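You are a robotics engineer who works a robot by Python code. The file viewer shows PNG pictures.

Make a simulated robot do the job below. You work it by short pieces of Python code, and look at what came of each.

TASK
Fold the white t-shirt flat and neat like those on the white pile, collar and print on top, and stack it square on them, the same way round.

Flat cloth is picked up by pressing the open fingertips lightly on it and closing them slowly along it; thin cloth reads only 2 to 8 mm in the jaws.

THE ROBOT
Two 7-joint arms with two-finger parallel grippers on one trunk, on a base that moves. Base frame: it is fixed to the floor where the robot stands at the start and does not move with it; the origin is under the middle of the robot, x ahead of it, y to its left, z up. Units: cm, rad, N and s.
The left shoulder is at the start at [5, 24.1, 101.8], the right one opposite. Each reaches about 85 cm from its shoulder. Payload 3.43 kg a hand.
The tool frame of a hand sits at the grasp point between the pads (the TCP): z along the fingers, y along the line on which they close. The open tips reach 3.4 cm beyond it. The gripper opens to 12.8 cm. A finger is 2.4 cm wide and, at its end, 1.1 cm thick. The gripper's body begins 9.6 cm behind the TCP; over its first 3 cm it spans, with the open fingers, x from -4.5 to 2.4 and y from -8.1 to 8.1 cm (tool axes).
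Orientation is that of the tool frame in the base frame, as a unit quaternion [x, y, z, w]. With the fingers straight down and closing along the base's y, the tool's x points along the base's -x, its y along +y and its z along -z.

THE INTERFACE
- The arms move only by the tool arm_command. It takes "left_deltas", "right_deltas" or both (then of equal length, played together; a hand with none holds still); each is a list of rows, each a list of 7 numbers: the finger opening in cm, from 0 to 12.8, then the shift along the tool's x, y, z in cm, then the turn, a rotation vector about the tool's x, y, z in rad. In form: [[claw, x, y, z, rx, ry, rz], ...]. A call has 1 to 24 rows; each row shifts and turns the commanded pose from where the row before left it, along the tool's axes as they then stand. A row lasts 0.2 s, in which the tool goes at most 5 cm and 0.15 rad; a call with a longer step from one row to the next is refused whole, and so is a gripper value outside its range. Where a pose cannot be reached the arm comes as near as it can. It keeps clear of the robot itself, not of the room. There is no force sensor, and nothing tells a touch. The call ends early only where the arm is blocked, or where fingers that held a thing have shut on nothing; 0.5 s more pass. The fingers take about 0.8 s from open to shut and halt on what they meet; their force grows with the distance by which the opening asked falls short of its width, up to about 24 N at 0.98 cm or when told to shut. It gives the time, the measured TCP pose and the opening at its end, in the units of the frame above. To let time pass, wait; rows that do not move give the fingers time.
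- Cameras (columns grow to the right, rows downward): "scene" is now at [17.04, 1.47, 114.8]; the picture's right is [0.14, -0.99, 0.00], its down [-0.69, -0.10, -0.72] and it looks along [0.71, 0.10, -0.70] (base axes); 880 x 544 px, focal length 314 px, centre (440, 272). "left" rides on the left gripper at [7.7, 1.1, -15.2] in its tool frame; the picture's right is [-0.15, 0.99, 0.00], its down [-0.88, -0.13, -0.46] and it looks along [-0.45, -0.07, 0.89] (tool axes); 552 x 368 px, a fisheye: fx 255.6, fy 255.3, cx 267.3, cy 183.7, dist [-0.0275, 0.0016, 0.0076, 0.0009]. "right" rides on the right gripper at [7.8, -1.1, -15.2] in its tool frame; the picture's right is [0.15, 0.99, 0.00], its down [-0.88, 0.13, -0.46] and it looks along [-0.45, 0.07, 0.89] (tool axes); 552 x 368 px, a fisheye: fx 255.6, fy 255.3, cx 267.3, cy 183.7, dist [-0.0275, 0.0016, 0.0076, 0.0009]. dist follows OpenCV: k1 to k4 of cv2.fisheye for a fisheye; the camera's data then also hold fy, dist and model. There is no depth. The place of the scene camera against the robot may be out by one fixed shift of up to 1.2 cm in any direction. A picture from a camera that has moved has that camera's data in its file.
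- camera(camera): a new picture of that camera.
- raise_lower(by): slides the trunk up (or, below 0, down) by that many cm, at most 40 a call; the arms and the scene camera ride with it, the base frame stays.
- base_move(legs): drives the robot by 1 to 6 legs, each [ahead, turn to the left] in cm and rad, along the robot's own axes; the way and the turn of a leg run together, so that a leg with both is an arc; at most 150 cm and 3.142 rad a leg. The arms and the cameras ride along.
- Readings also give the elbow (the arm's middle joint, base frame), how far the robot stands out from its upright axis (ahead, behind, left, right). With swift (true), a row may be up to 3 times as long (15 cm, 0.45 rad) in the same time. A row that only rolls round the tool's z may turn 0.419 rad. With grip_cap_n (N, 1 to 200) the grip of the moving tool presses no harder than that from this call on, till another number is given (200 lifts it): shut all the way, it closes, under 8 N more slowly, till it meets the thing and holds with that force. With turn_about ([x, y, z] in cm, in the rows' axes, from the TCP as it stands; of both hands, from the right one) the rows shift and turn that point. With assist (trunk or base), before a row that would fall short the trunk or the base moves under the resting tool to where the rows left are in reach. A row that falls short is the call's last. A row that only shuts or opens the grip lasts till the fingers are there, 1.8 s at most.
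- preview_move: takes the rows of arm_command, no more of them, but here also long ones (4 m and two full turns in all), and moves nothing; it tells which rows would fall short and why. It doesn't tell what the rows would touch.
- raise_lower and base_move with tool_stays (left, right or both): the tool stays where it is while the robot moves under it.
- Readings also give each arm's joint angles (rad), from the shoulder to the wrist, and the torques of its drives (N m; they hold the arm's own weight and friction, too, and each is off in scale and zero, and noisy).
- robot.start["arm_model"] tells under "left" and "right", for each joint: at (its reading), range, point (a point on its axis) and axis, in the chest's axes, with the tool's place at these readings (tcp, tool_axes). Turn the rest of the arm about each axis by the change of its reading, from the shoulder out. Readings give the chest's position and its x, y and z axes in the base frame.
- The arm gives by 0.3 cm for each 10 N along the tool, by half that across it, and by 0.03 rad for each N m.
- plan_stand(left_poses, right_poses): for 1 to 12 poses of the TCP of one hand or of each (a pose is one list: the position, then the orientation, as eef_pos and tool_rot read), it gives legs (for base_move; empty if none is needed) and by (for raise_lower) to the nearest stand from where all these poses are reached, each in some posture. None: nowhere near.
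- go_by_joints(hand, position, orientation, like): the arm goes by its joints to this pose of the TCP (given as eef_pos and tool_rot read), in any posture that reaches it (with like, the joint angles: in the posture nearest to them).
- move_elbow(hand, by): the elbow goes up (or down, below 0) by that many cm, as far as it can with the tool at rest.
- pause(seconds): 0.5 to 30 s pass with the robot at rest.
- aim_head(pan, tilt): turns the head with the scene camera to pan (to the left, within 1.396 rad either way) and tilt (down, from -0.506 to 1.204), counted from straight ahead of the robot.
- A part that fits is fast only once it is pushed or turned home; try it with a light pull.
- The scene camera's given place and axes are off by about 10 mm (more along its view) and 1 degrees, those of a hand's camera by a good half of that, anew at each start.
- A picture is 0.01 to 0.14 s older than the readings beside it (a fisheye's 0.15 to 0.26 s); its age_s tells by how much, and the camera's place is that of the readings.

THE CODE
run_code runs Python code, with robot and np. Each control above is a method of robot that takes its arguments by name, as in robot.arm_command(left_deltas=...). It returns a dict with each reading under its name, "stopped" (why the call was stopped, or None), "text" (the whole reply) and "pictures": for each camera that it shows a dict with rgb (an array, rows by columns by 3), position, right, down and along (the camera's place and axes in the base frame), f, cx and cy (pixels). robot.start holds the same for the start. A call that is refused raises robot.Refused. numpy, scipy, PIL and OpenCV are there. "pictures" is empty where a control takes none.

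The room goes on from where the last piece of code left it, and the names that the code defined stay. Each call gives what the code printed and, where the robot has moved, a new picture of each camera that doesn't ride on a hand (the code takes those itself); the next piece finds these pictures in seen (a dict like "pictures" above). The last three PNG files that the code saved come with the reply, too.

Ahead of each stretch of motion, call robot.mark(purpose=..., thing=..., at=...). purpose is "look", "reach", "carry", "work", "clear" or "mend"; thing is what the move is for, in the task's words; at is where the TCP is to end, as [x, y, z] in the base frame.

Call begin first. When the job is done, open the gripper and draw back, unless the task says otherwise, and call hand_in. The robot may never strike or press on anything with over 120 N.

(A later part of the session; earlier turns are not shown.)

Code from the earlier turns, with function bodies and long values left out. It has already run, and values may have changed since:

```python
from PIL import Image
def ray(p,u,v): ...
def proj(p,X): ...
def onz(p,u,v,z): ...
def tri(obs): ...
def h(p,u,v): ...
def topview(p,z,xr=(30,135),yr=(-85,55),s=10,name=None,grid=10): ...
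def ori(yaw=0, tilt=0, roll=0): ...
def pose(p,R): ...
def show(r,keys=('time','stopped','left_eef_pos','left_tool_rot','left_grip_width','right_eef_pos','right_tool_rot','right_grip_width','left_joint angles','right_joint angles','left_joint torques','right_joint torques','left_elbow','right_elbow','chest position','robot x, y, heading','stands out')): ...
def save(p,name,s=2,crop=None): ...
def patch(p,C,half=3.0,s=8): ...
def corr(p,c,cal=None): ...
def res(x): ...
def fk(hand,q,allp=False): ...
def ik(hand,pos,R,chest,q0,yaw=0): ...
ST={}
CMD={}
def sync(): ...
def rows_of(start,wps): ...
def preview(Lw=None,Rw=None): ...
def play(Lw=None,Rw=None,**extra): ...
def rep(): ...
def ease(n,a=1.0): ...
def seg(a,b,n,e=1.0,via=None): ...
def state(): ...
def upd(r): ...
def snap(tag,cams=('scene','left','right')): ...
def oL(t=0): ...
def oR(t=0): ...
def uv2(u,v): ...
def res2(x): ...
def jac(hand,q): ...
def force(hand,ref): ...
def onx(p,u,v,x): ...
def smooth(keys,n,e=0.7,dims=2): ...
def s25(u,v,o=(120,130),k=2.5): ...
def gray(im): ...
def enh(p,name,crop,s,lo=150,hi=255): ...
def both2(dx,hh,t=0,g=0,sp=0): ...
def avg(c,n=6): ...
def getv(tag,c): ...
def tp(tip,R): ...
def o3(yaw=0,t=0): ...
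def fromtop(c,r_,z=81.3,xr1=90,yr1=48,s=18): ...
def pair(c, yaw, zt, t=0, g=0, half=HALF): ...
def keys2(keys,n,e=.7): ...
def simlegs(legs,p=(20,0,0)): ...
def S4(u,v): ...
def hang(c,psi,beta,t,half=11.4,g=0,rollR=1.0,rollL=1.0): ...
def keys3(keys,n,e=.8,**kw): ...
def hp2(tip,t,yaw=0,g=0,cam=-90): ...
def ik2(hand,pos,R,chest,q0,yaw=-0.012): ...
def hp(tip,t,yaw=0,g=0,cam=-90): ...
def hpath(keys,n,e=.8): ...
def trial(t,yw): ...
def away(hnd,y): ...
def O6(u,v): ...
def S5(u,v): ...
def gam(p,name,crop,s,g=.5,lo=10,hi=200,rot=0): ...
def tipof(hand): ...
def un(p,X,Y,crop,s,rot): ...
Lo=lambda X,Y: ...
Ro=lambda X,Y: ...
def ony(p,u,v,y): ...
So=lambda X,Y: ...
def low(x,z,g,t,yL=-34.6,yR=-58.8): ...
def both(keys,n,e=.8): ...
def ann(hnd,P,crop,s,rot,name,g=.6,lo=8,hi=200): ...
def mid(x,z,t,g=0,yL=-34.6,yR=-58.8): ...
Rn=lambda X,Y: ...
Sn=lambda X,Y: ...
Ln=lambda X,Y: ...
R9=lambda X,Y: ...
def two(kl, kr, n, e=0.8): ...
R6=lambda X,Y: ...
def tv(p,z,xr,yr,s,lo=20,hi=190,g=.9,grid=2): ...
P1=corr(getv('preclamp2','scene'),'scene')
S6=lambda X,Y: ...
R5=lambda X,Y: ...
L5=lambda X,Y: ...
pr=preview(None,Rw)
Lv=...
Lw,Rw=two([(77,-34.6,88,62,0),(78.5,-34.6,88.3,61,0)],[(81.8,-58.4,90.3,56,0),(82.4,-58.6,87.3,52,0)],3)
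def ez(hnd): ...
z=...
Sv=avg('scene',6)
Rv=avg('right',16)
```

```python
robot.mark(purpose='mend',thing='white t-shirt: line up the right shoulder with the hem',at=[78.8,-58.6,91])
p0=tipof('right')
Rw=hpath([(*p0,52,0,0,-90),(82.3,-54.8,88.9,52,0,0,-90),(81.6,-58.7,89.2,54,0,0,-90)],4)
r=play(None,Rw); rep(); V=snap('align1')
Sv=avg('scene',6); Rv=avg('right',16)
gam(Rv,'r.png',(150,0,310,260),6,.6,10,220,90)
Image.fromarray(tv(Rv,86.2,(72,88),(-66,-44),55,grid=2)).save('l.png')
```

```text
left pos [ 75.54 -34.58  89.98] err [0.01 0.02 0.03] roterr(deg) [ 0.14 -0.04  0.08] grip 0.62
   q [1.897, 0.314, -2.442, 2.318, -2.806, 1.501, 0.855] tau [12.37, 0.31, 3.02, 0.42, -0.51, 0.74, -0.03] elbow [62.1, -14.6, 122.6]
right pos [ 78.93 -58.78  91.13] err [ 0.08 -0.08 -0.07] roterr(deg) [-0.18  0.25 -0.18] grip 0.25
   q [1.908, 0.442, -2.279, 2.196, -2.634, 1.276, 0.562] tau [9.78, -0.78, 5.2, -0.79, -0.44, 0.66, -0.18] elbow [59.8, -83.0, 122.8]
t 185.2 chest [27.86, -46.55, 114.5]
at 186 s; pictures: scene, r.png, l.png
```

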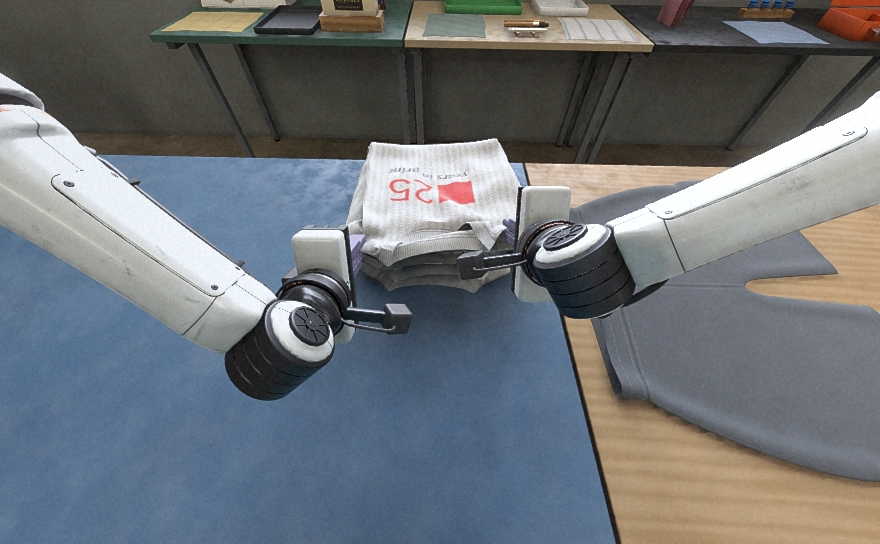

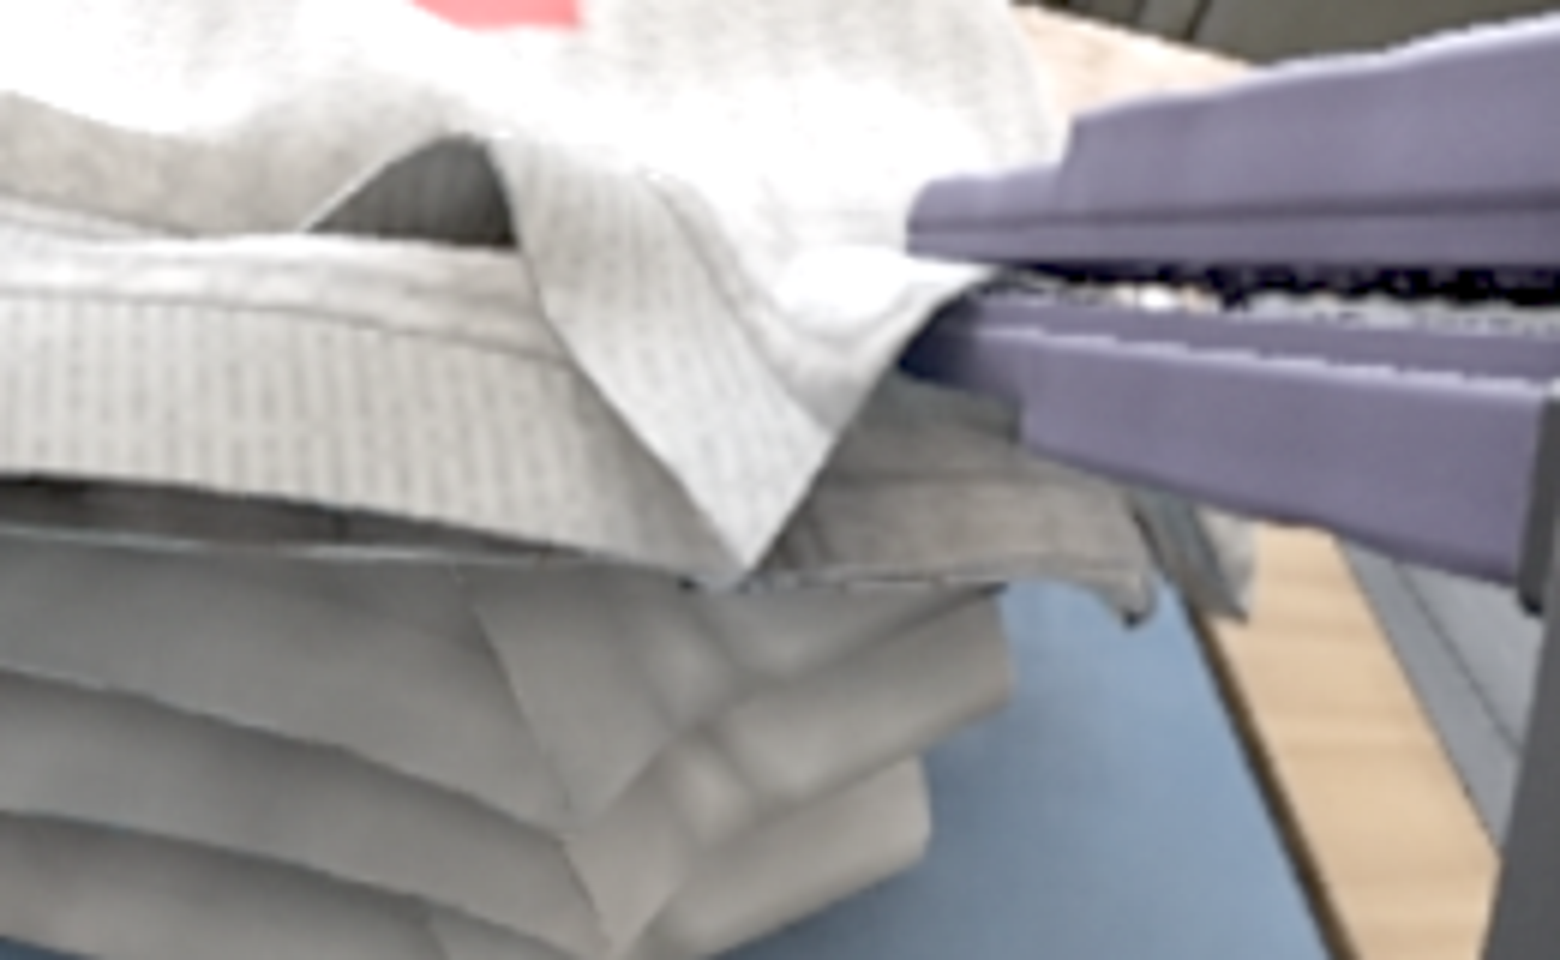

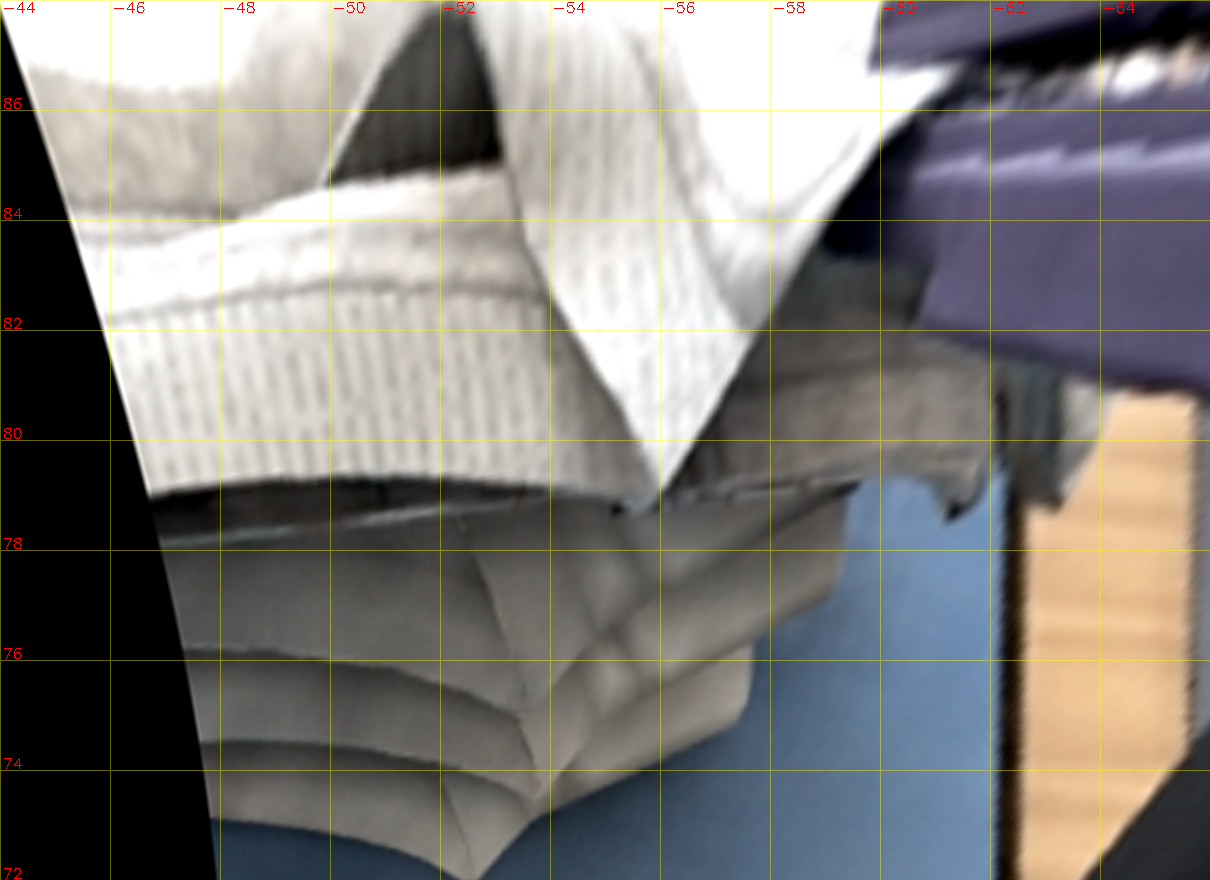

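```python
robot.mark(purpose='mend',thing='white t-shirt: raise the hem for the right hand to grip',at=[77.1,-35.5,103.8])
Rw=[hp((81.8,-58.7,88.7),55,0,1.6,-90),hp((81.9,-58.7,88.4),56,0,1.6,-90),hp((81.7,-58.7,88.4),56,0,1.8,-90)]
Rw+=hpath([(81.7,-58.7,88.4,56,0,1.8,-90),(78,-58.5,88.8,58,0,3,-90),(75.8,-57.5,89.3,59,0,5.5,-90)],8)
Lw=[CMD['left']]*5+hpath([(78.5,-34.6,88.3,61,0,0,-270),(78.9,-34.8,95,58,0,0,-270),(80.3,-35.5,102,56,0,0,-270)],6)
pr=preview(Lw,Rw)
if 'every row is in reach' in pr['text']:
    r=play(Lw,Rw); rep(); V=snap('raiseL')
    Sv=avg('scene',6); Rv=avg('right',16); Lv=avg('left',8)
    gam(Rv,'r.png',(130,0,370,260),5,.6,10,230,90)
    gam(Sv,'s.png',(325,110,555,310),6,.8,10,250)
    gam(Lv,'l.png',(200,0,440,260),5,.6,10,220,-90)
```

```text
every row is in reach
left pos [ 77.54 -35.53 103.92] err [ 0.06 -0.03  0.02] roterr(deg) [ 0.08  0.19 -0.14] grip 0.62
   q [2.32, 0.471, -2.206, 2.316, -2.253, 1.223, 0.475] tau [11.52, 0.54, 3.69, -2.38, -0.9, 0.55, 0.02] elbow [55.0, -10.1, 133.0]
right pos [ 72.9  -57.56  90.96] err [ 0.01 -0.06 -0.09] roterr(deg) [-0.11 -0.04  0.03] grip 5.52
   q [1.819, 0.351, -2.29, 2.37, -2.765, 1.585, 0.73] tau [9.23, -0.82, 4.59, 0.54, -0.61, 0.67, -0.11] elbow [61.4, -80.4, 120.6]
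t 188.2 chest [27.87, -46.55, 114.59]
at 189 s; pictures: scene, r.png, s.png, l.png
```

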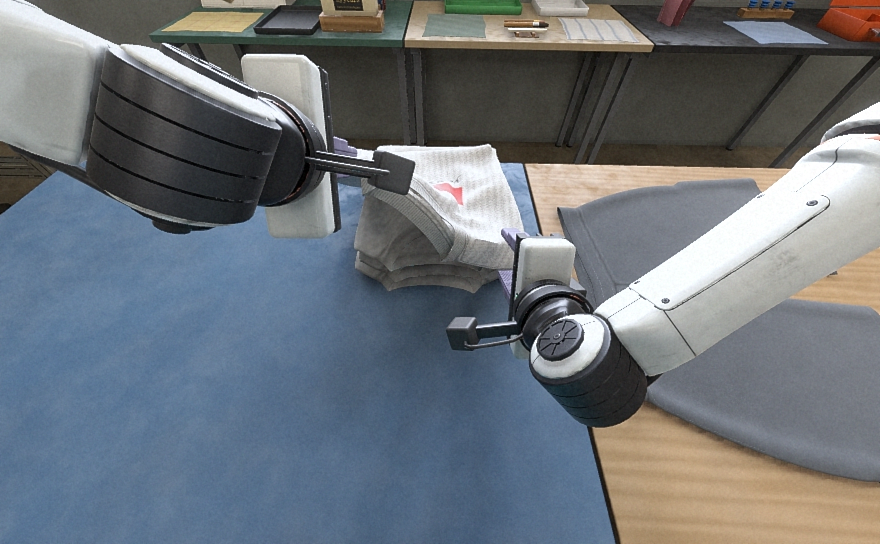

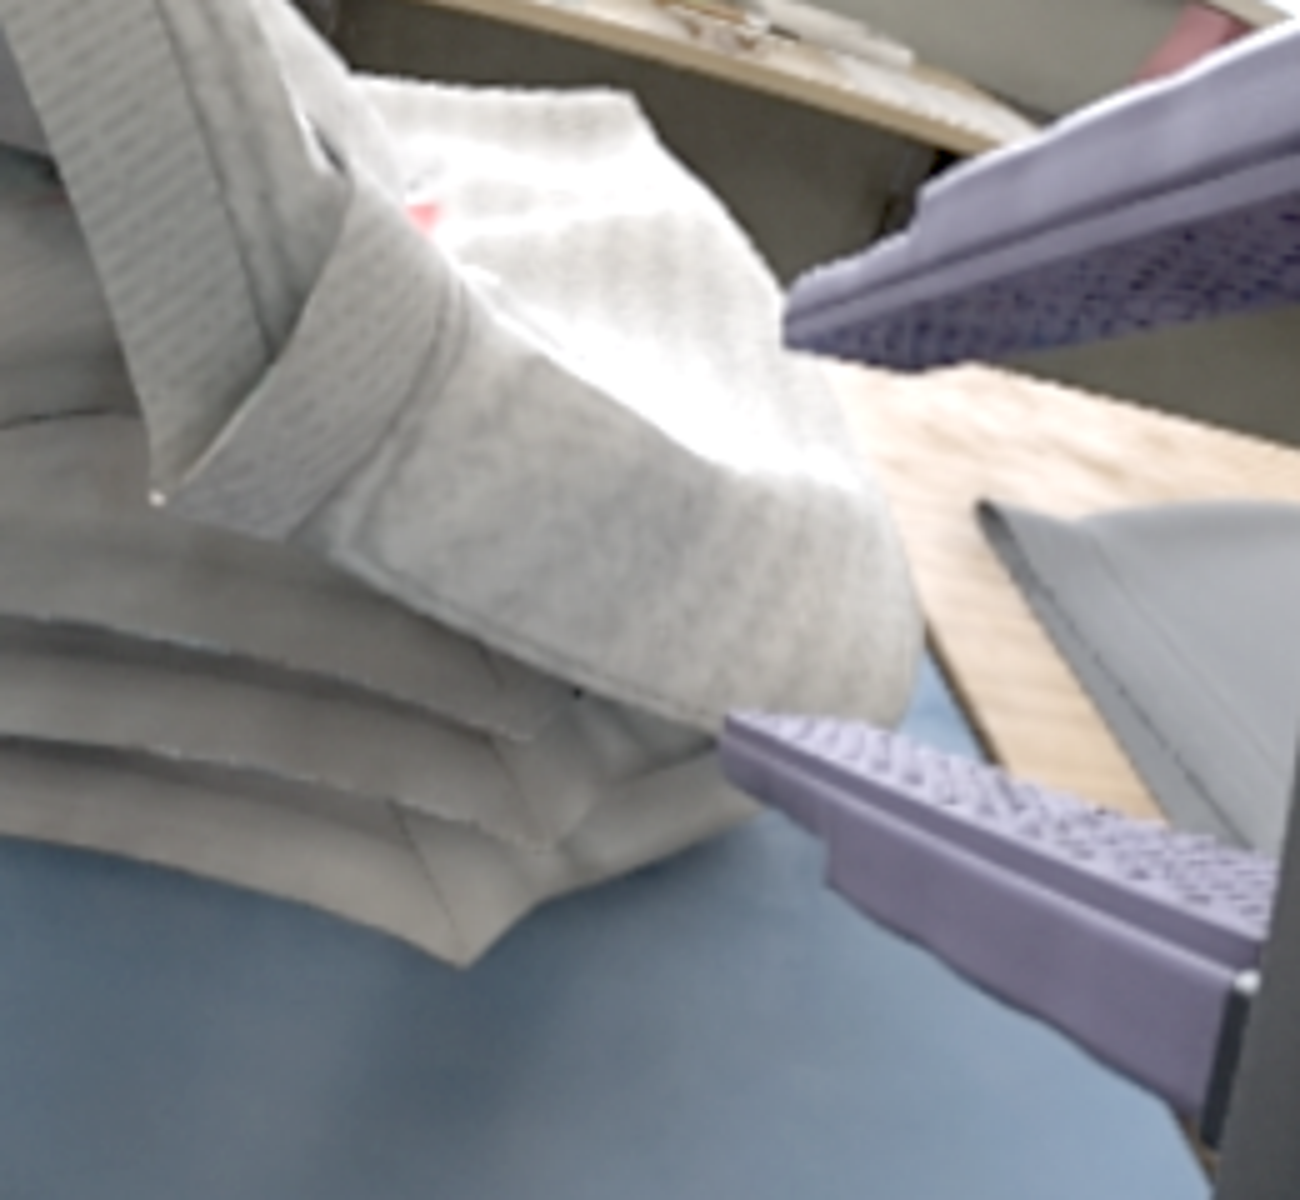

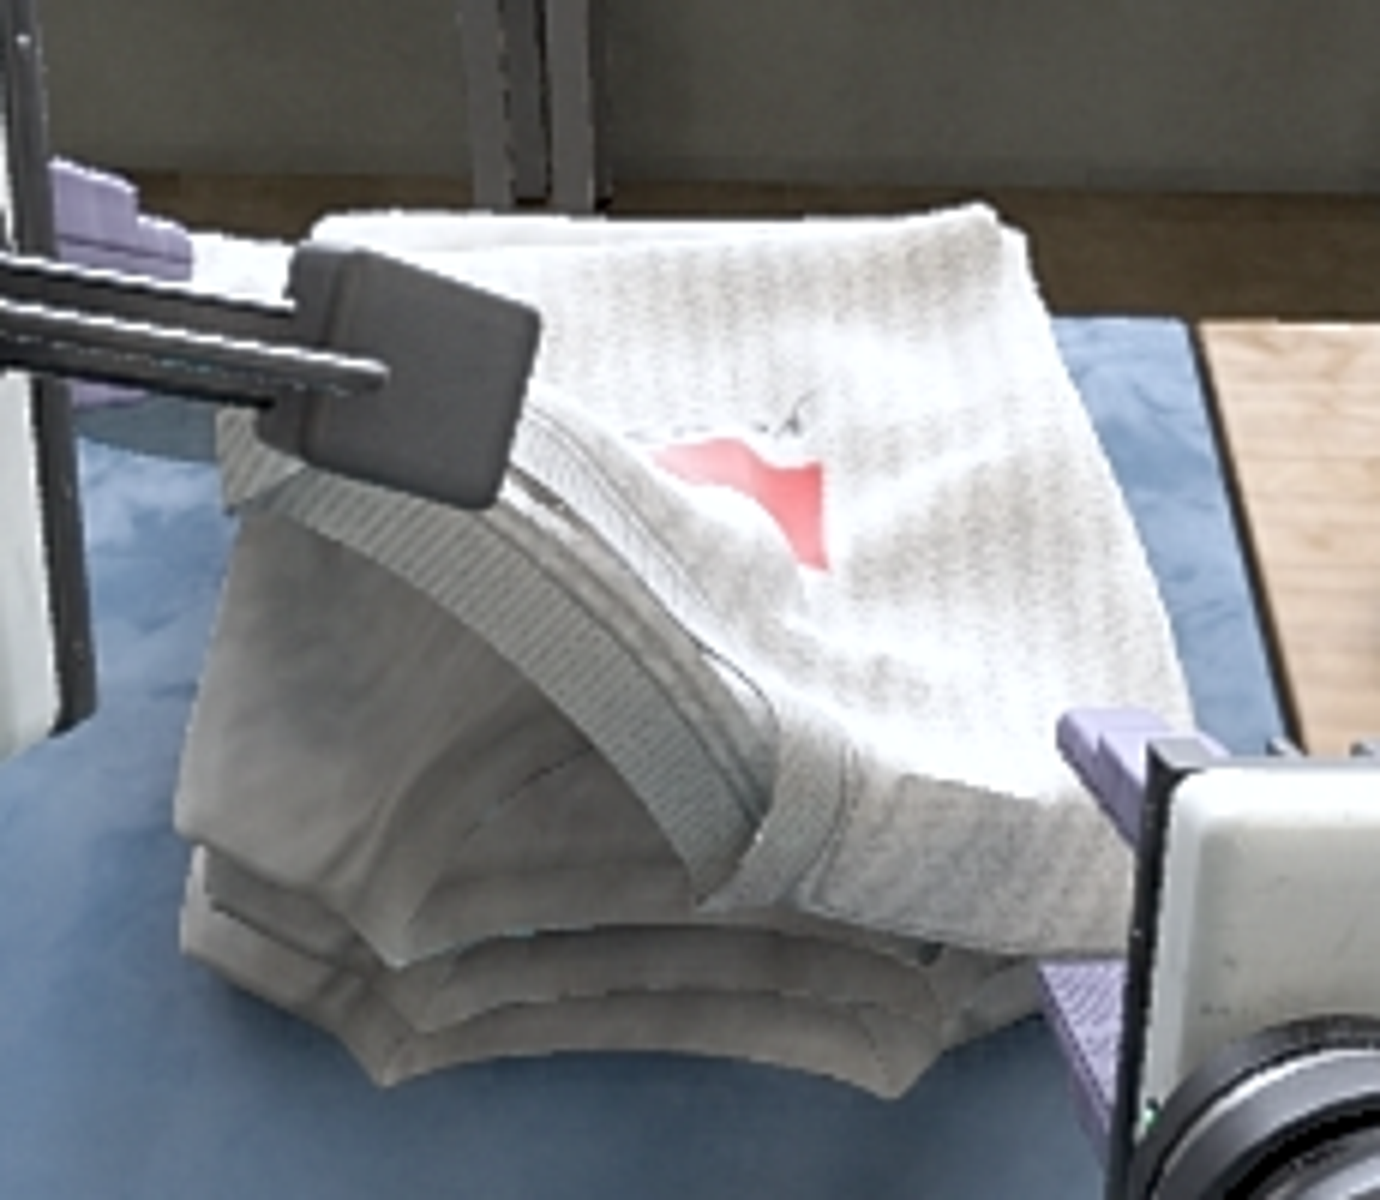

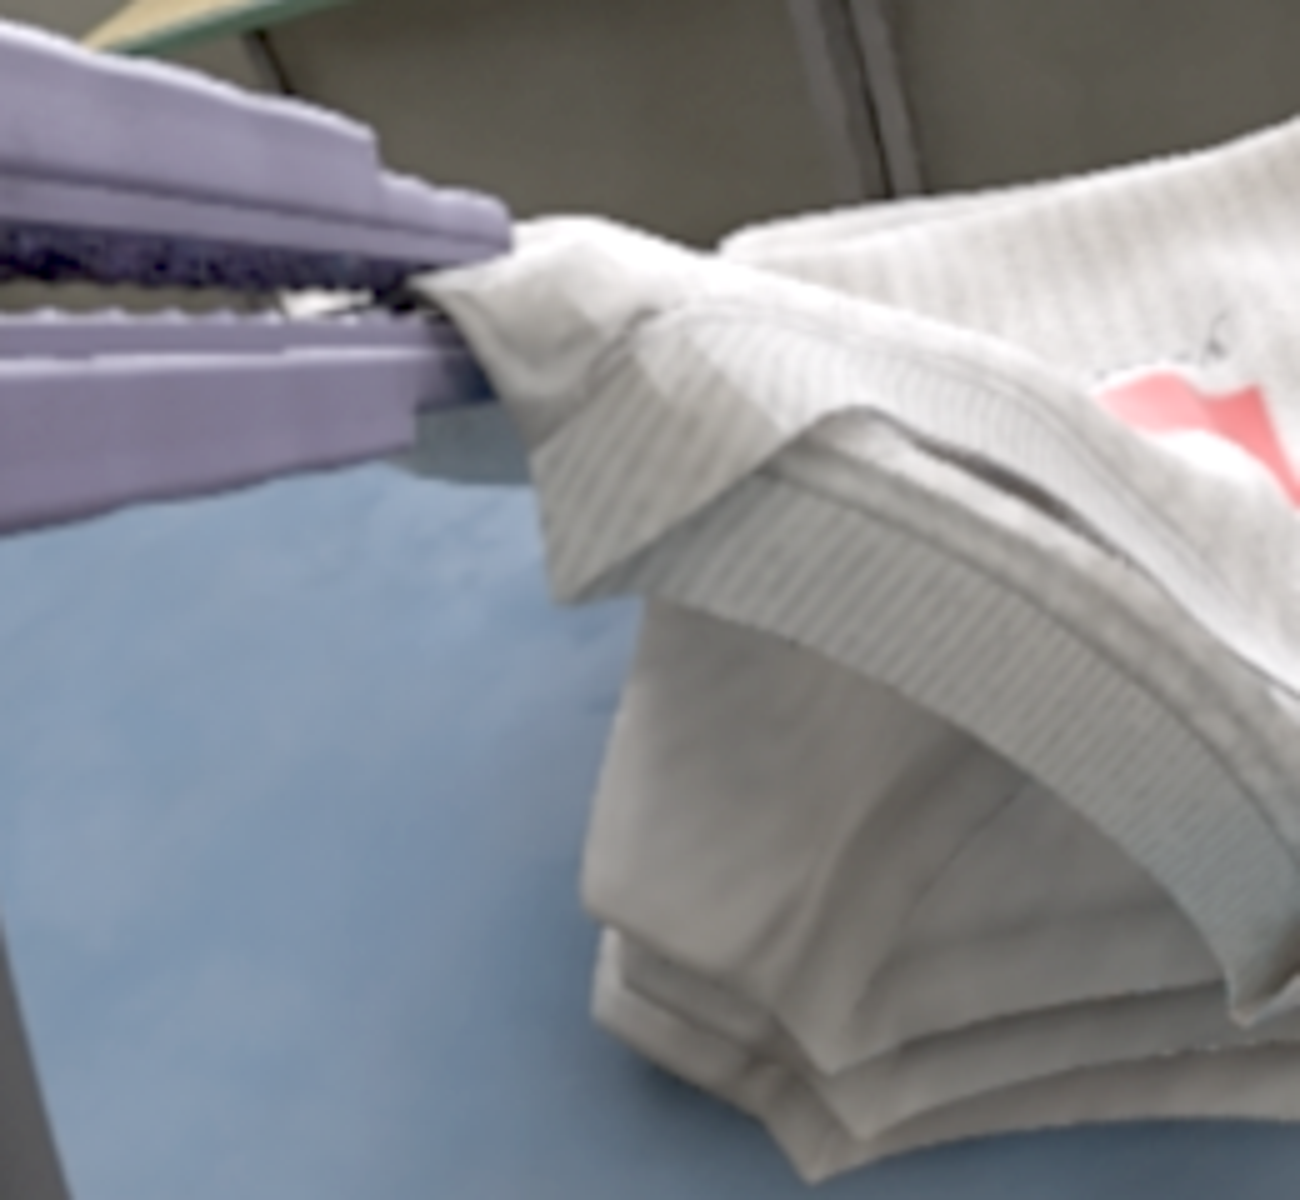

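```python
S6=lambda X,Y:un(Sv,X,Y,(325,110,555,310),6,0); R5=lambda X,Y:un(Rv,X,Y,(130,0,370,260),5,90); L5=lambda X,Y:un(Lv,X,Y,(200,0,440,260),5,-90)
for n,a in [('tip R',[S6(703,908),R5(157,500),L5(1245,1022)]),('base R',[S6(778,905),R5(282,540)]),('seam corner',[S6(808,897),R5(345,545)]),('far R',[S6(985,205),R5(628,95)]),('sq',[S6(828,570),R5(428,238)]),('tip L',[S6(232,515),L5(567,603)])]:
    X,e=tri(a); print(n,X.round(1),e)
# shoulder edge: intersect right-camera rays with the scene camera's edge curve
ce=np.array([(778,905),(850,925),(930,945),(1000,955),(1060,957),(1125,950)],float)
tt=np.linspace(0,5,120); cur=np.stack([np.interp(tt,range(6),ce[:,i]) for i in(0,1)],1)
for q in[(400,598),(500,645),(600,688),(700,722)]:
    best=min((tri([S6(*c),R5(*q)]) for c in cur),key=lambda z:z[1][0]); print(q,best[0].round(1),best[1])
gam(Rv,'r.png',(205,0,330,200),7,.7,15,200,90)
```

```text
tip R [ 74.4 -47.7  89. ] [0.02, 0.06, 0.05]
base R [ 75.  -49.5  88.3] [0.1, 0.1]
seam corner [ 75.5 -50.4  88.1] [0.03, 0.03]
far R [105.1 -57.8  90. ] [0.1, 0.1]
sq [ 87.2 -51.3  89. ] [0.11, 0.11]
tip L [ 75.7 -37.8 100.1] [0.01, 0.01]
(400, 598) [ 75.  -51.3  87.6] [0.01, 0.01]
(500, 645) [ 74.9 -52.9  87.1] [0.0, 0.0]
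(600, 688) [ 75.  -54.6  86.5] [0.0, 0.0]
(700, 722) [ 75.4 -56.5  85.8] [0.0, 0.0]
at 189 s; pictures: r.png
```

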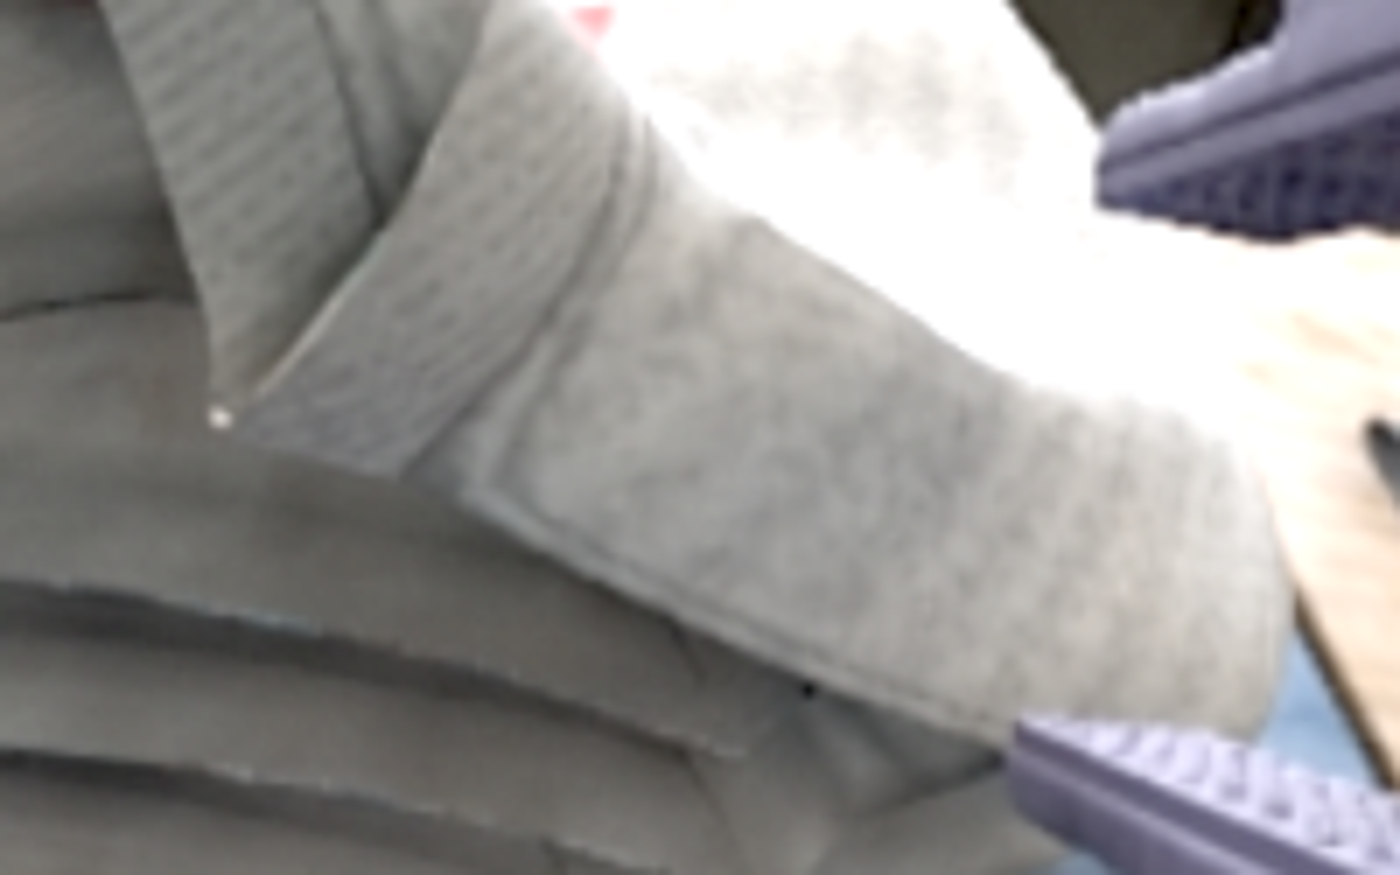

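```python
def lowk(x,y,z,g,t,cam=-90):
    c,s=np.cos(np.radians(t)),np.sin(np.radians(t)); return (x+g/2*c,y,z+g/2*s,t,0,g,cam)
robot.mark(purpose='mend',thing='white t-shirt: grip hem and right shoulder together',at=[75.3,-52.6,93])
Rw=hpath([(*tipof('right'),59,0,5.5,-90),lowk(74.0,-53.3,86.7,5.5,60),lowk(75.2,-52.6,86.8,5.5,61),lowk(76.7,-52.6,87.1,5.5,61),lowk(77.0,-52.6,89.6,5.0,61)],8)
pr=preview(None,Rw)
if 'every row is in reach' in pr['text']:
    r=play(None,Rw); rep(); V=snap('peek'); Rv7,Sv7=Rv,Sv
    Sv=avg('scene',6); Rv=avg('right',16); Lv=avg('left',8)
    gam(Rv,'r.png',(130,0,330,240),6,.6,10,230,90)
    gam(Sv,'s.png',(385,180,535,290),9,.7,10,250)
    gam(Lv,'l.png',(280,0,440,160),6,.6,10,220,-90)
```

```text
every row is in reach
left pos [ 77.55 -35.54 103.87] err [ 0.07 -0.04 -0.03] roterr(deg) [ 0.11  0.08 -0.03] grip 0.62
   q [2.314, 0.469, -2.21, 2.316, -2.26, 1.225, 0.48] tau [12.14, 0.83, 4.05, -2.45, -0.78, 0.49, -0.05] elbow [55.1, -10.2, 133.0]
right pos [ 75.31 -52.63  93.35] err [ 0.07 -0.03 -0.08] roterr(deg) [-0.2   0.32 -0.3 ] grip 5.01
   q [1.824, 0.229, -2.162, 2.234, -2.639, 1.588, 0.674] tau [9.31, -0.23, 4.99, 0.02, -0.68, 0.73, -0.07] elbow [62.3, -76.5, 121.3]
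t 190.9 chest [27.88, -46.55, 114.69]
at 191 s; pictures: scene, r.png, s.png, l.png
```

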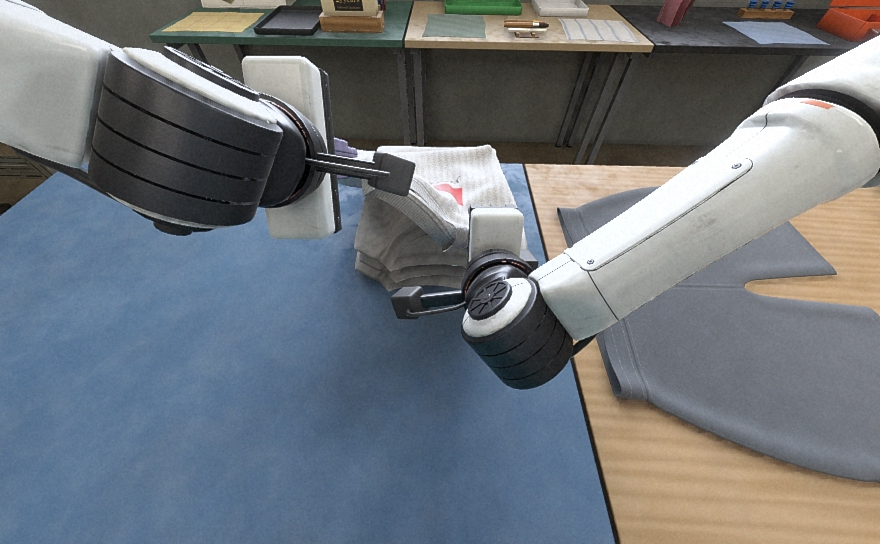

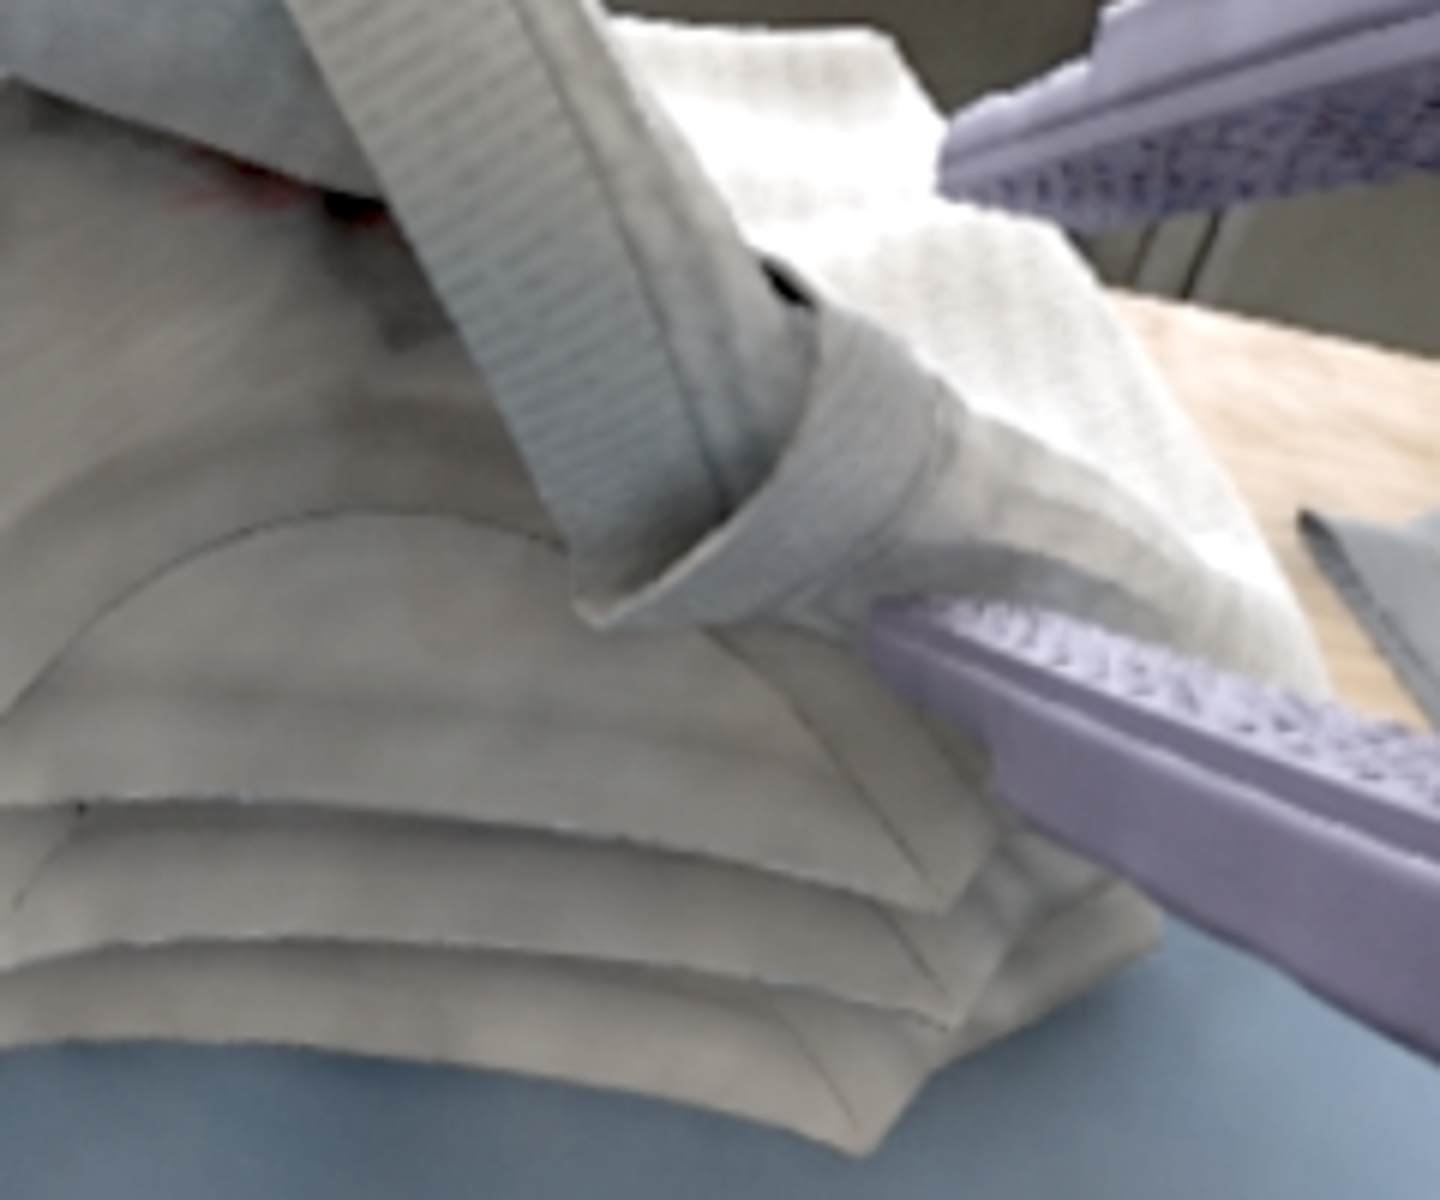

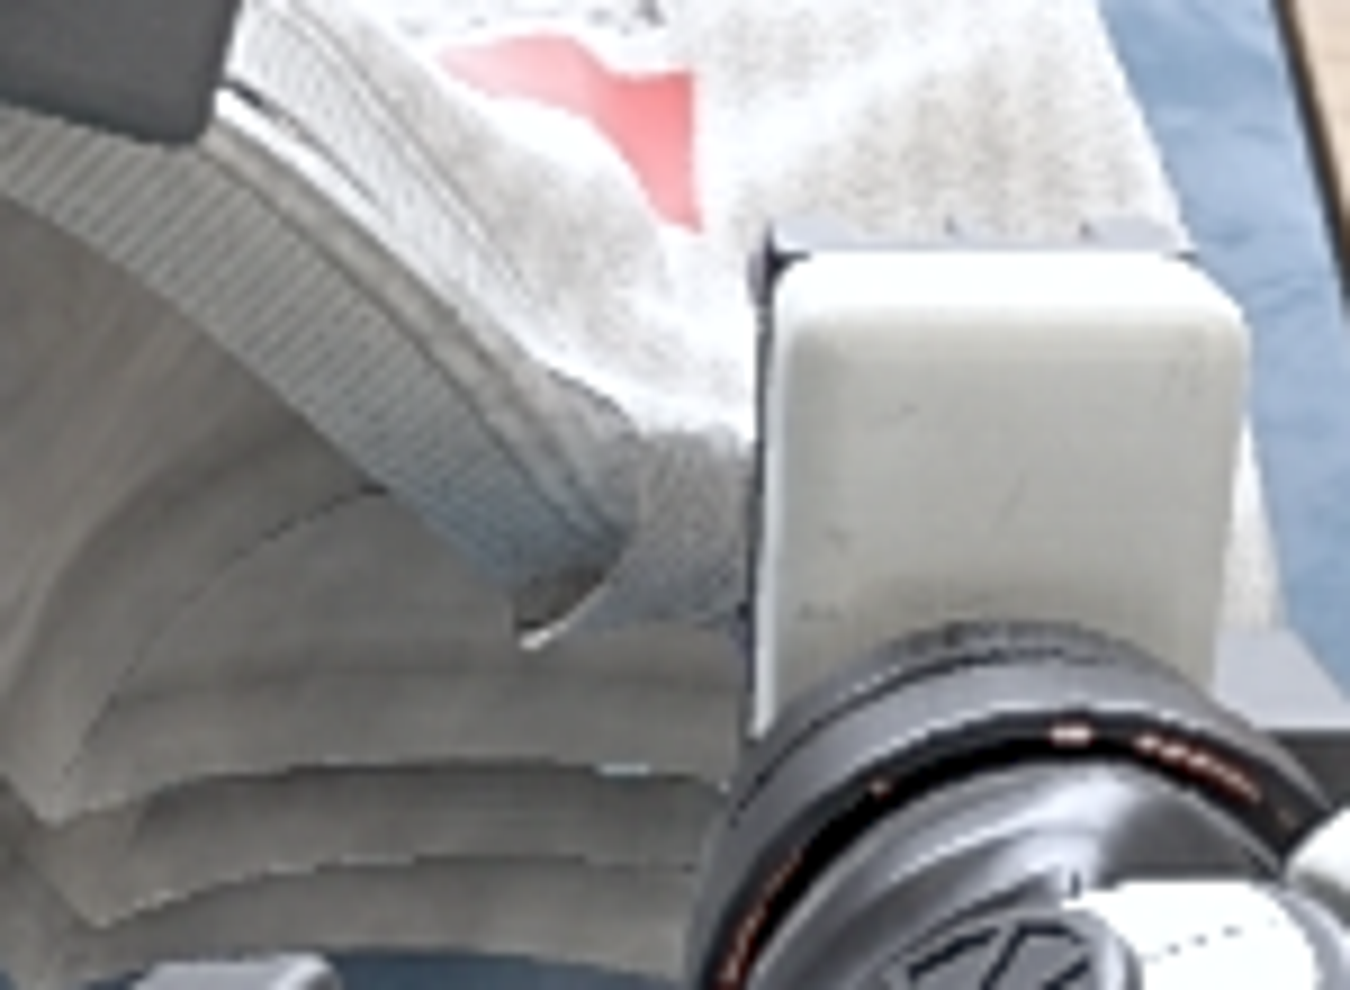

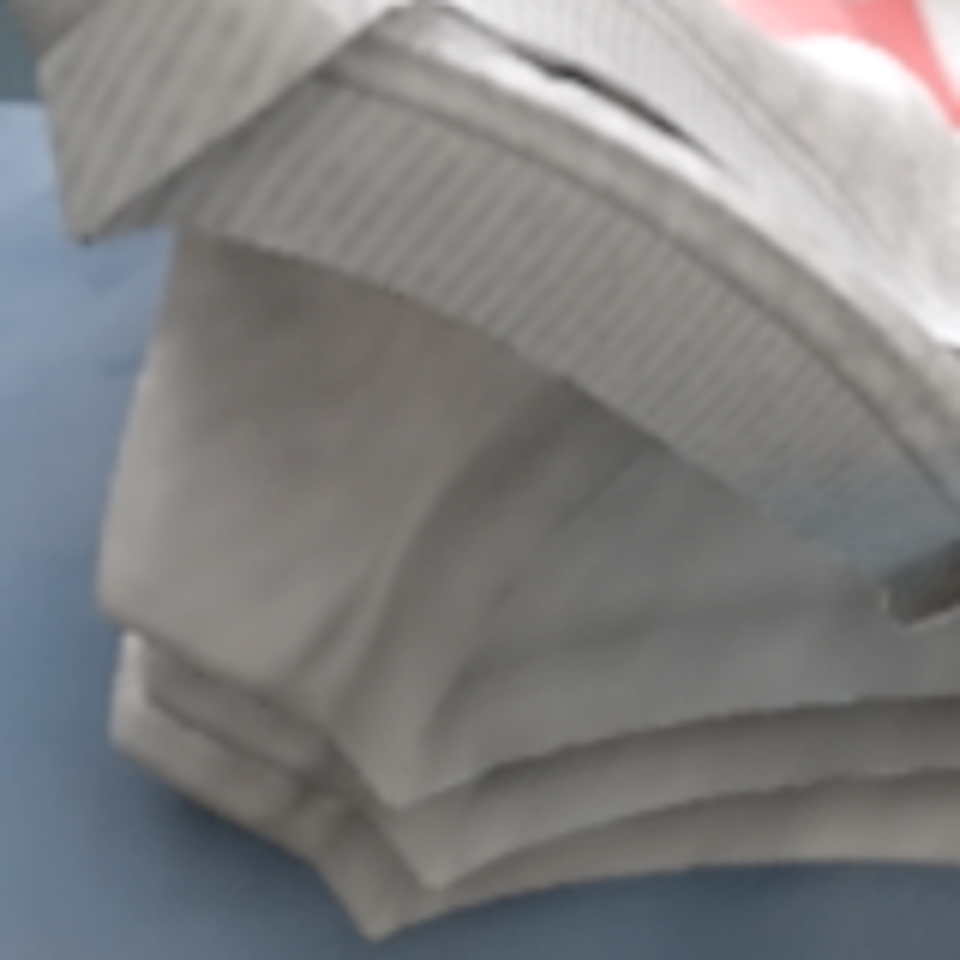

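```python
robot.mark(purpose='mend',thing='white t-shirt: grip hem and right shoulder together',at=[72.5,-49.5,92.3])
Rw=hpath([(*tipof('right'),61,0,5,-90),lowk(74.0,-51.5,88.6,6,60),lowk(73.3,-49.8,86.9,8,60)],5)
Lw=hpath([(80.3,-35.5,102,56,0,0,-270),(81.3,-36.3,106,56,0,0,-270)],5)
pr=preview(Lw,Rw)
if 'every row is in reach' in pr['text']:
    r=play(Lw,Rw); rep(); V=snap('peek2'); Rv7,Sv7=Rv,Sv
    Sv=avg('scene',6); Rv=avg('right',16); Lv=avg('left',8)
    gam(Rv,'r.png',(130,0,370,240),5,.6,10,230,90)
    gam(Sv,'s.png',(365,120,535,290),7,.7,10,250)
    gam(Lv,'l.png',(240,0,440,200),5,.6,10,220,-90)
```

```text
every row is in reach
left pos [ 78.59 -36.34 107.88] err [ 0.11 -0.04 -0.02] roterr(deg) [0.07 0.26 0.04] grip 0.62
   q [2.4, 0.471, -2.159, 2.244, -2.114, 1.182, 0.361] tau [11.37, 1.28, 3.57, -3.01, -1.01, 0.44, 0.01] elbow [53.4, -10.2, 134.8]
right pos [ 72.41 -49.85  92.02] err [ 0.05 -0.05 -0.04] roterr(deg) [-0.24  0.31 -0.23] grip 8.0
   q [1.759, 0.113, -2.121, 2.225, -2.599, 1.689, 0.717] tau [9.46, 0.41, 5.07, 0.44, -0.65, 0.61, -0.12] elbow [63.1, -73.0, 119.4]
t 192.5 chest [27.87, -46.55, 114.64]
at 193 s; pictures: scene, r.png, s.png, l.png
```

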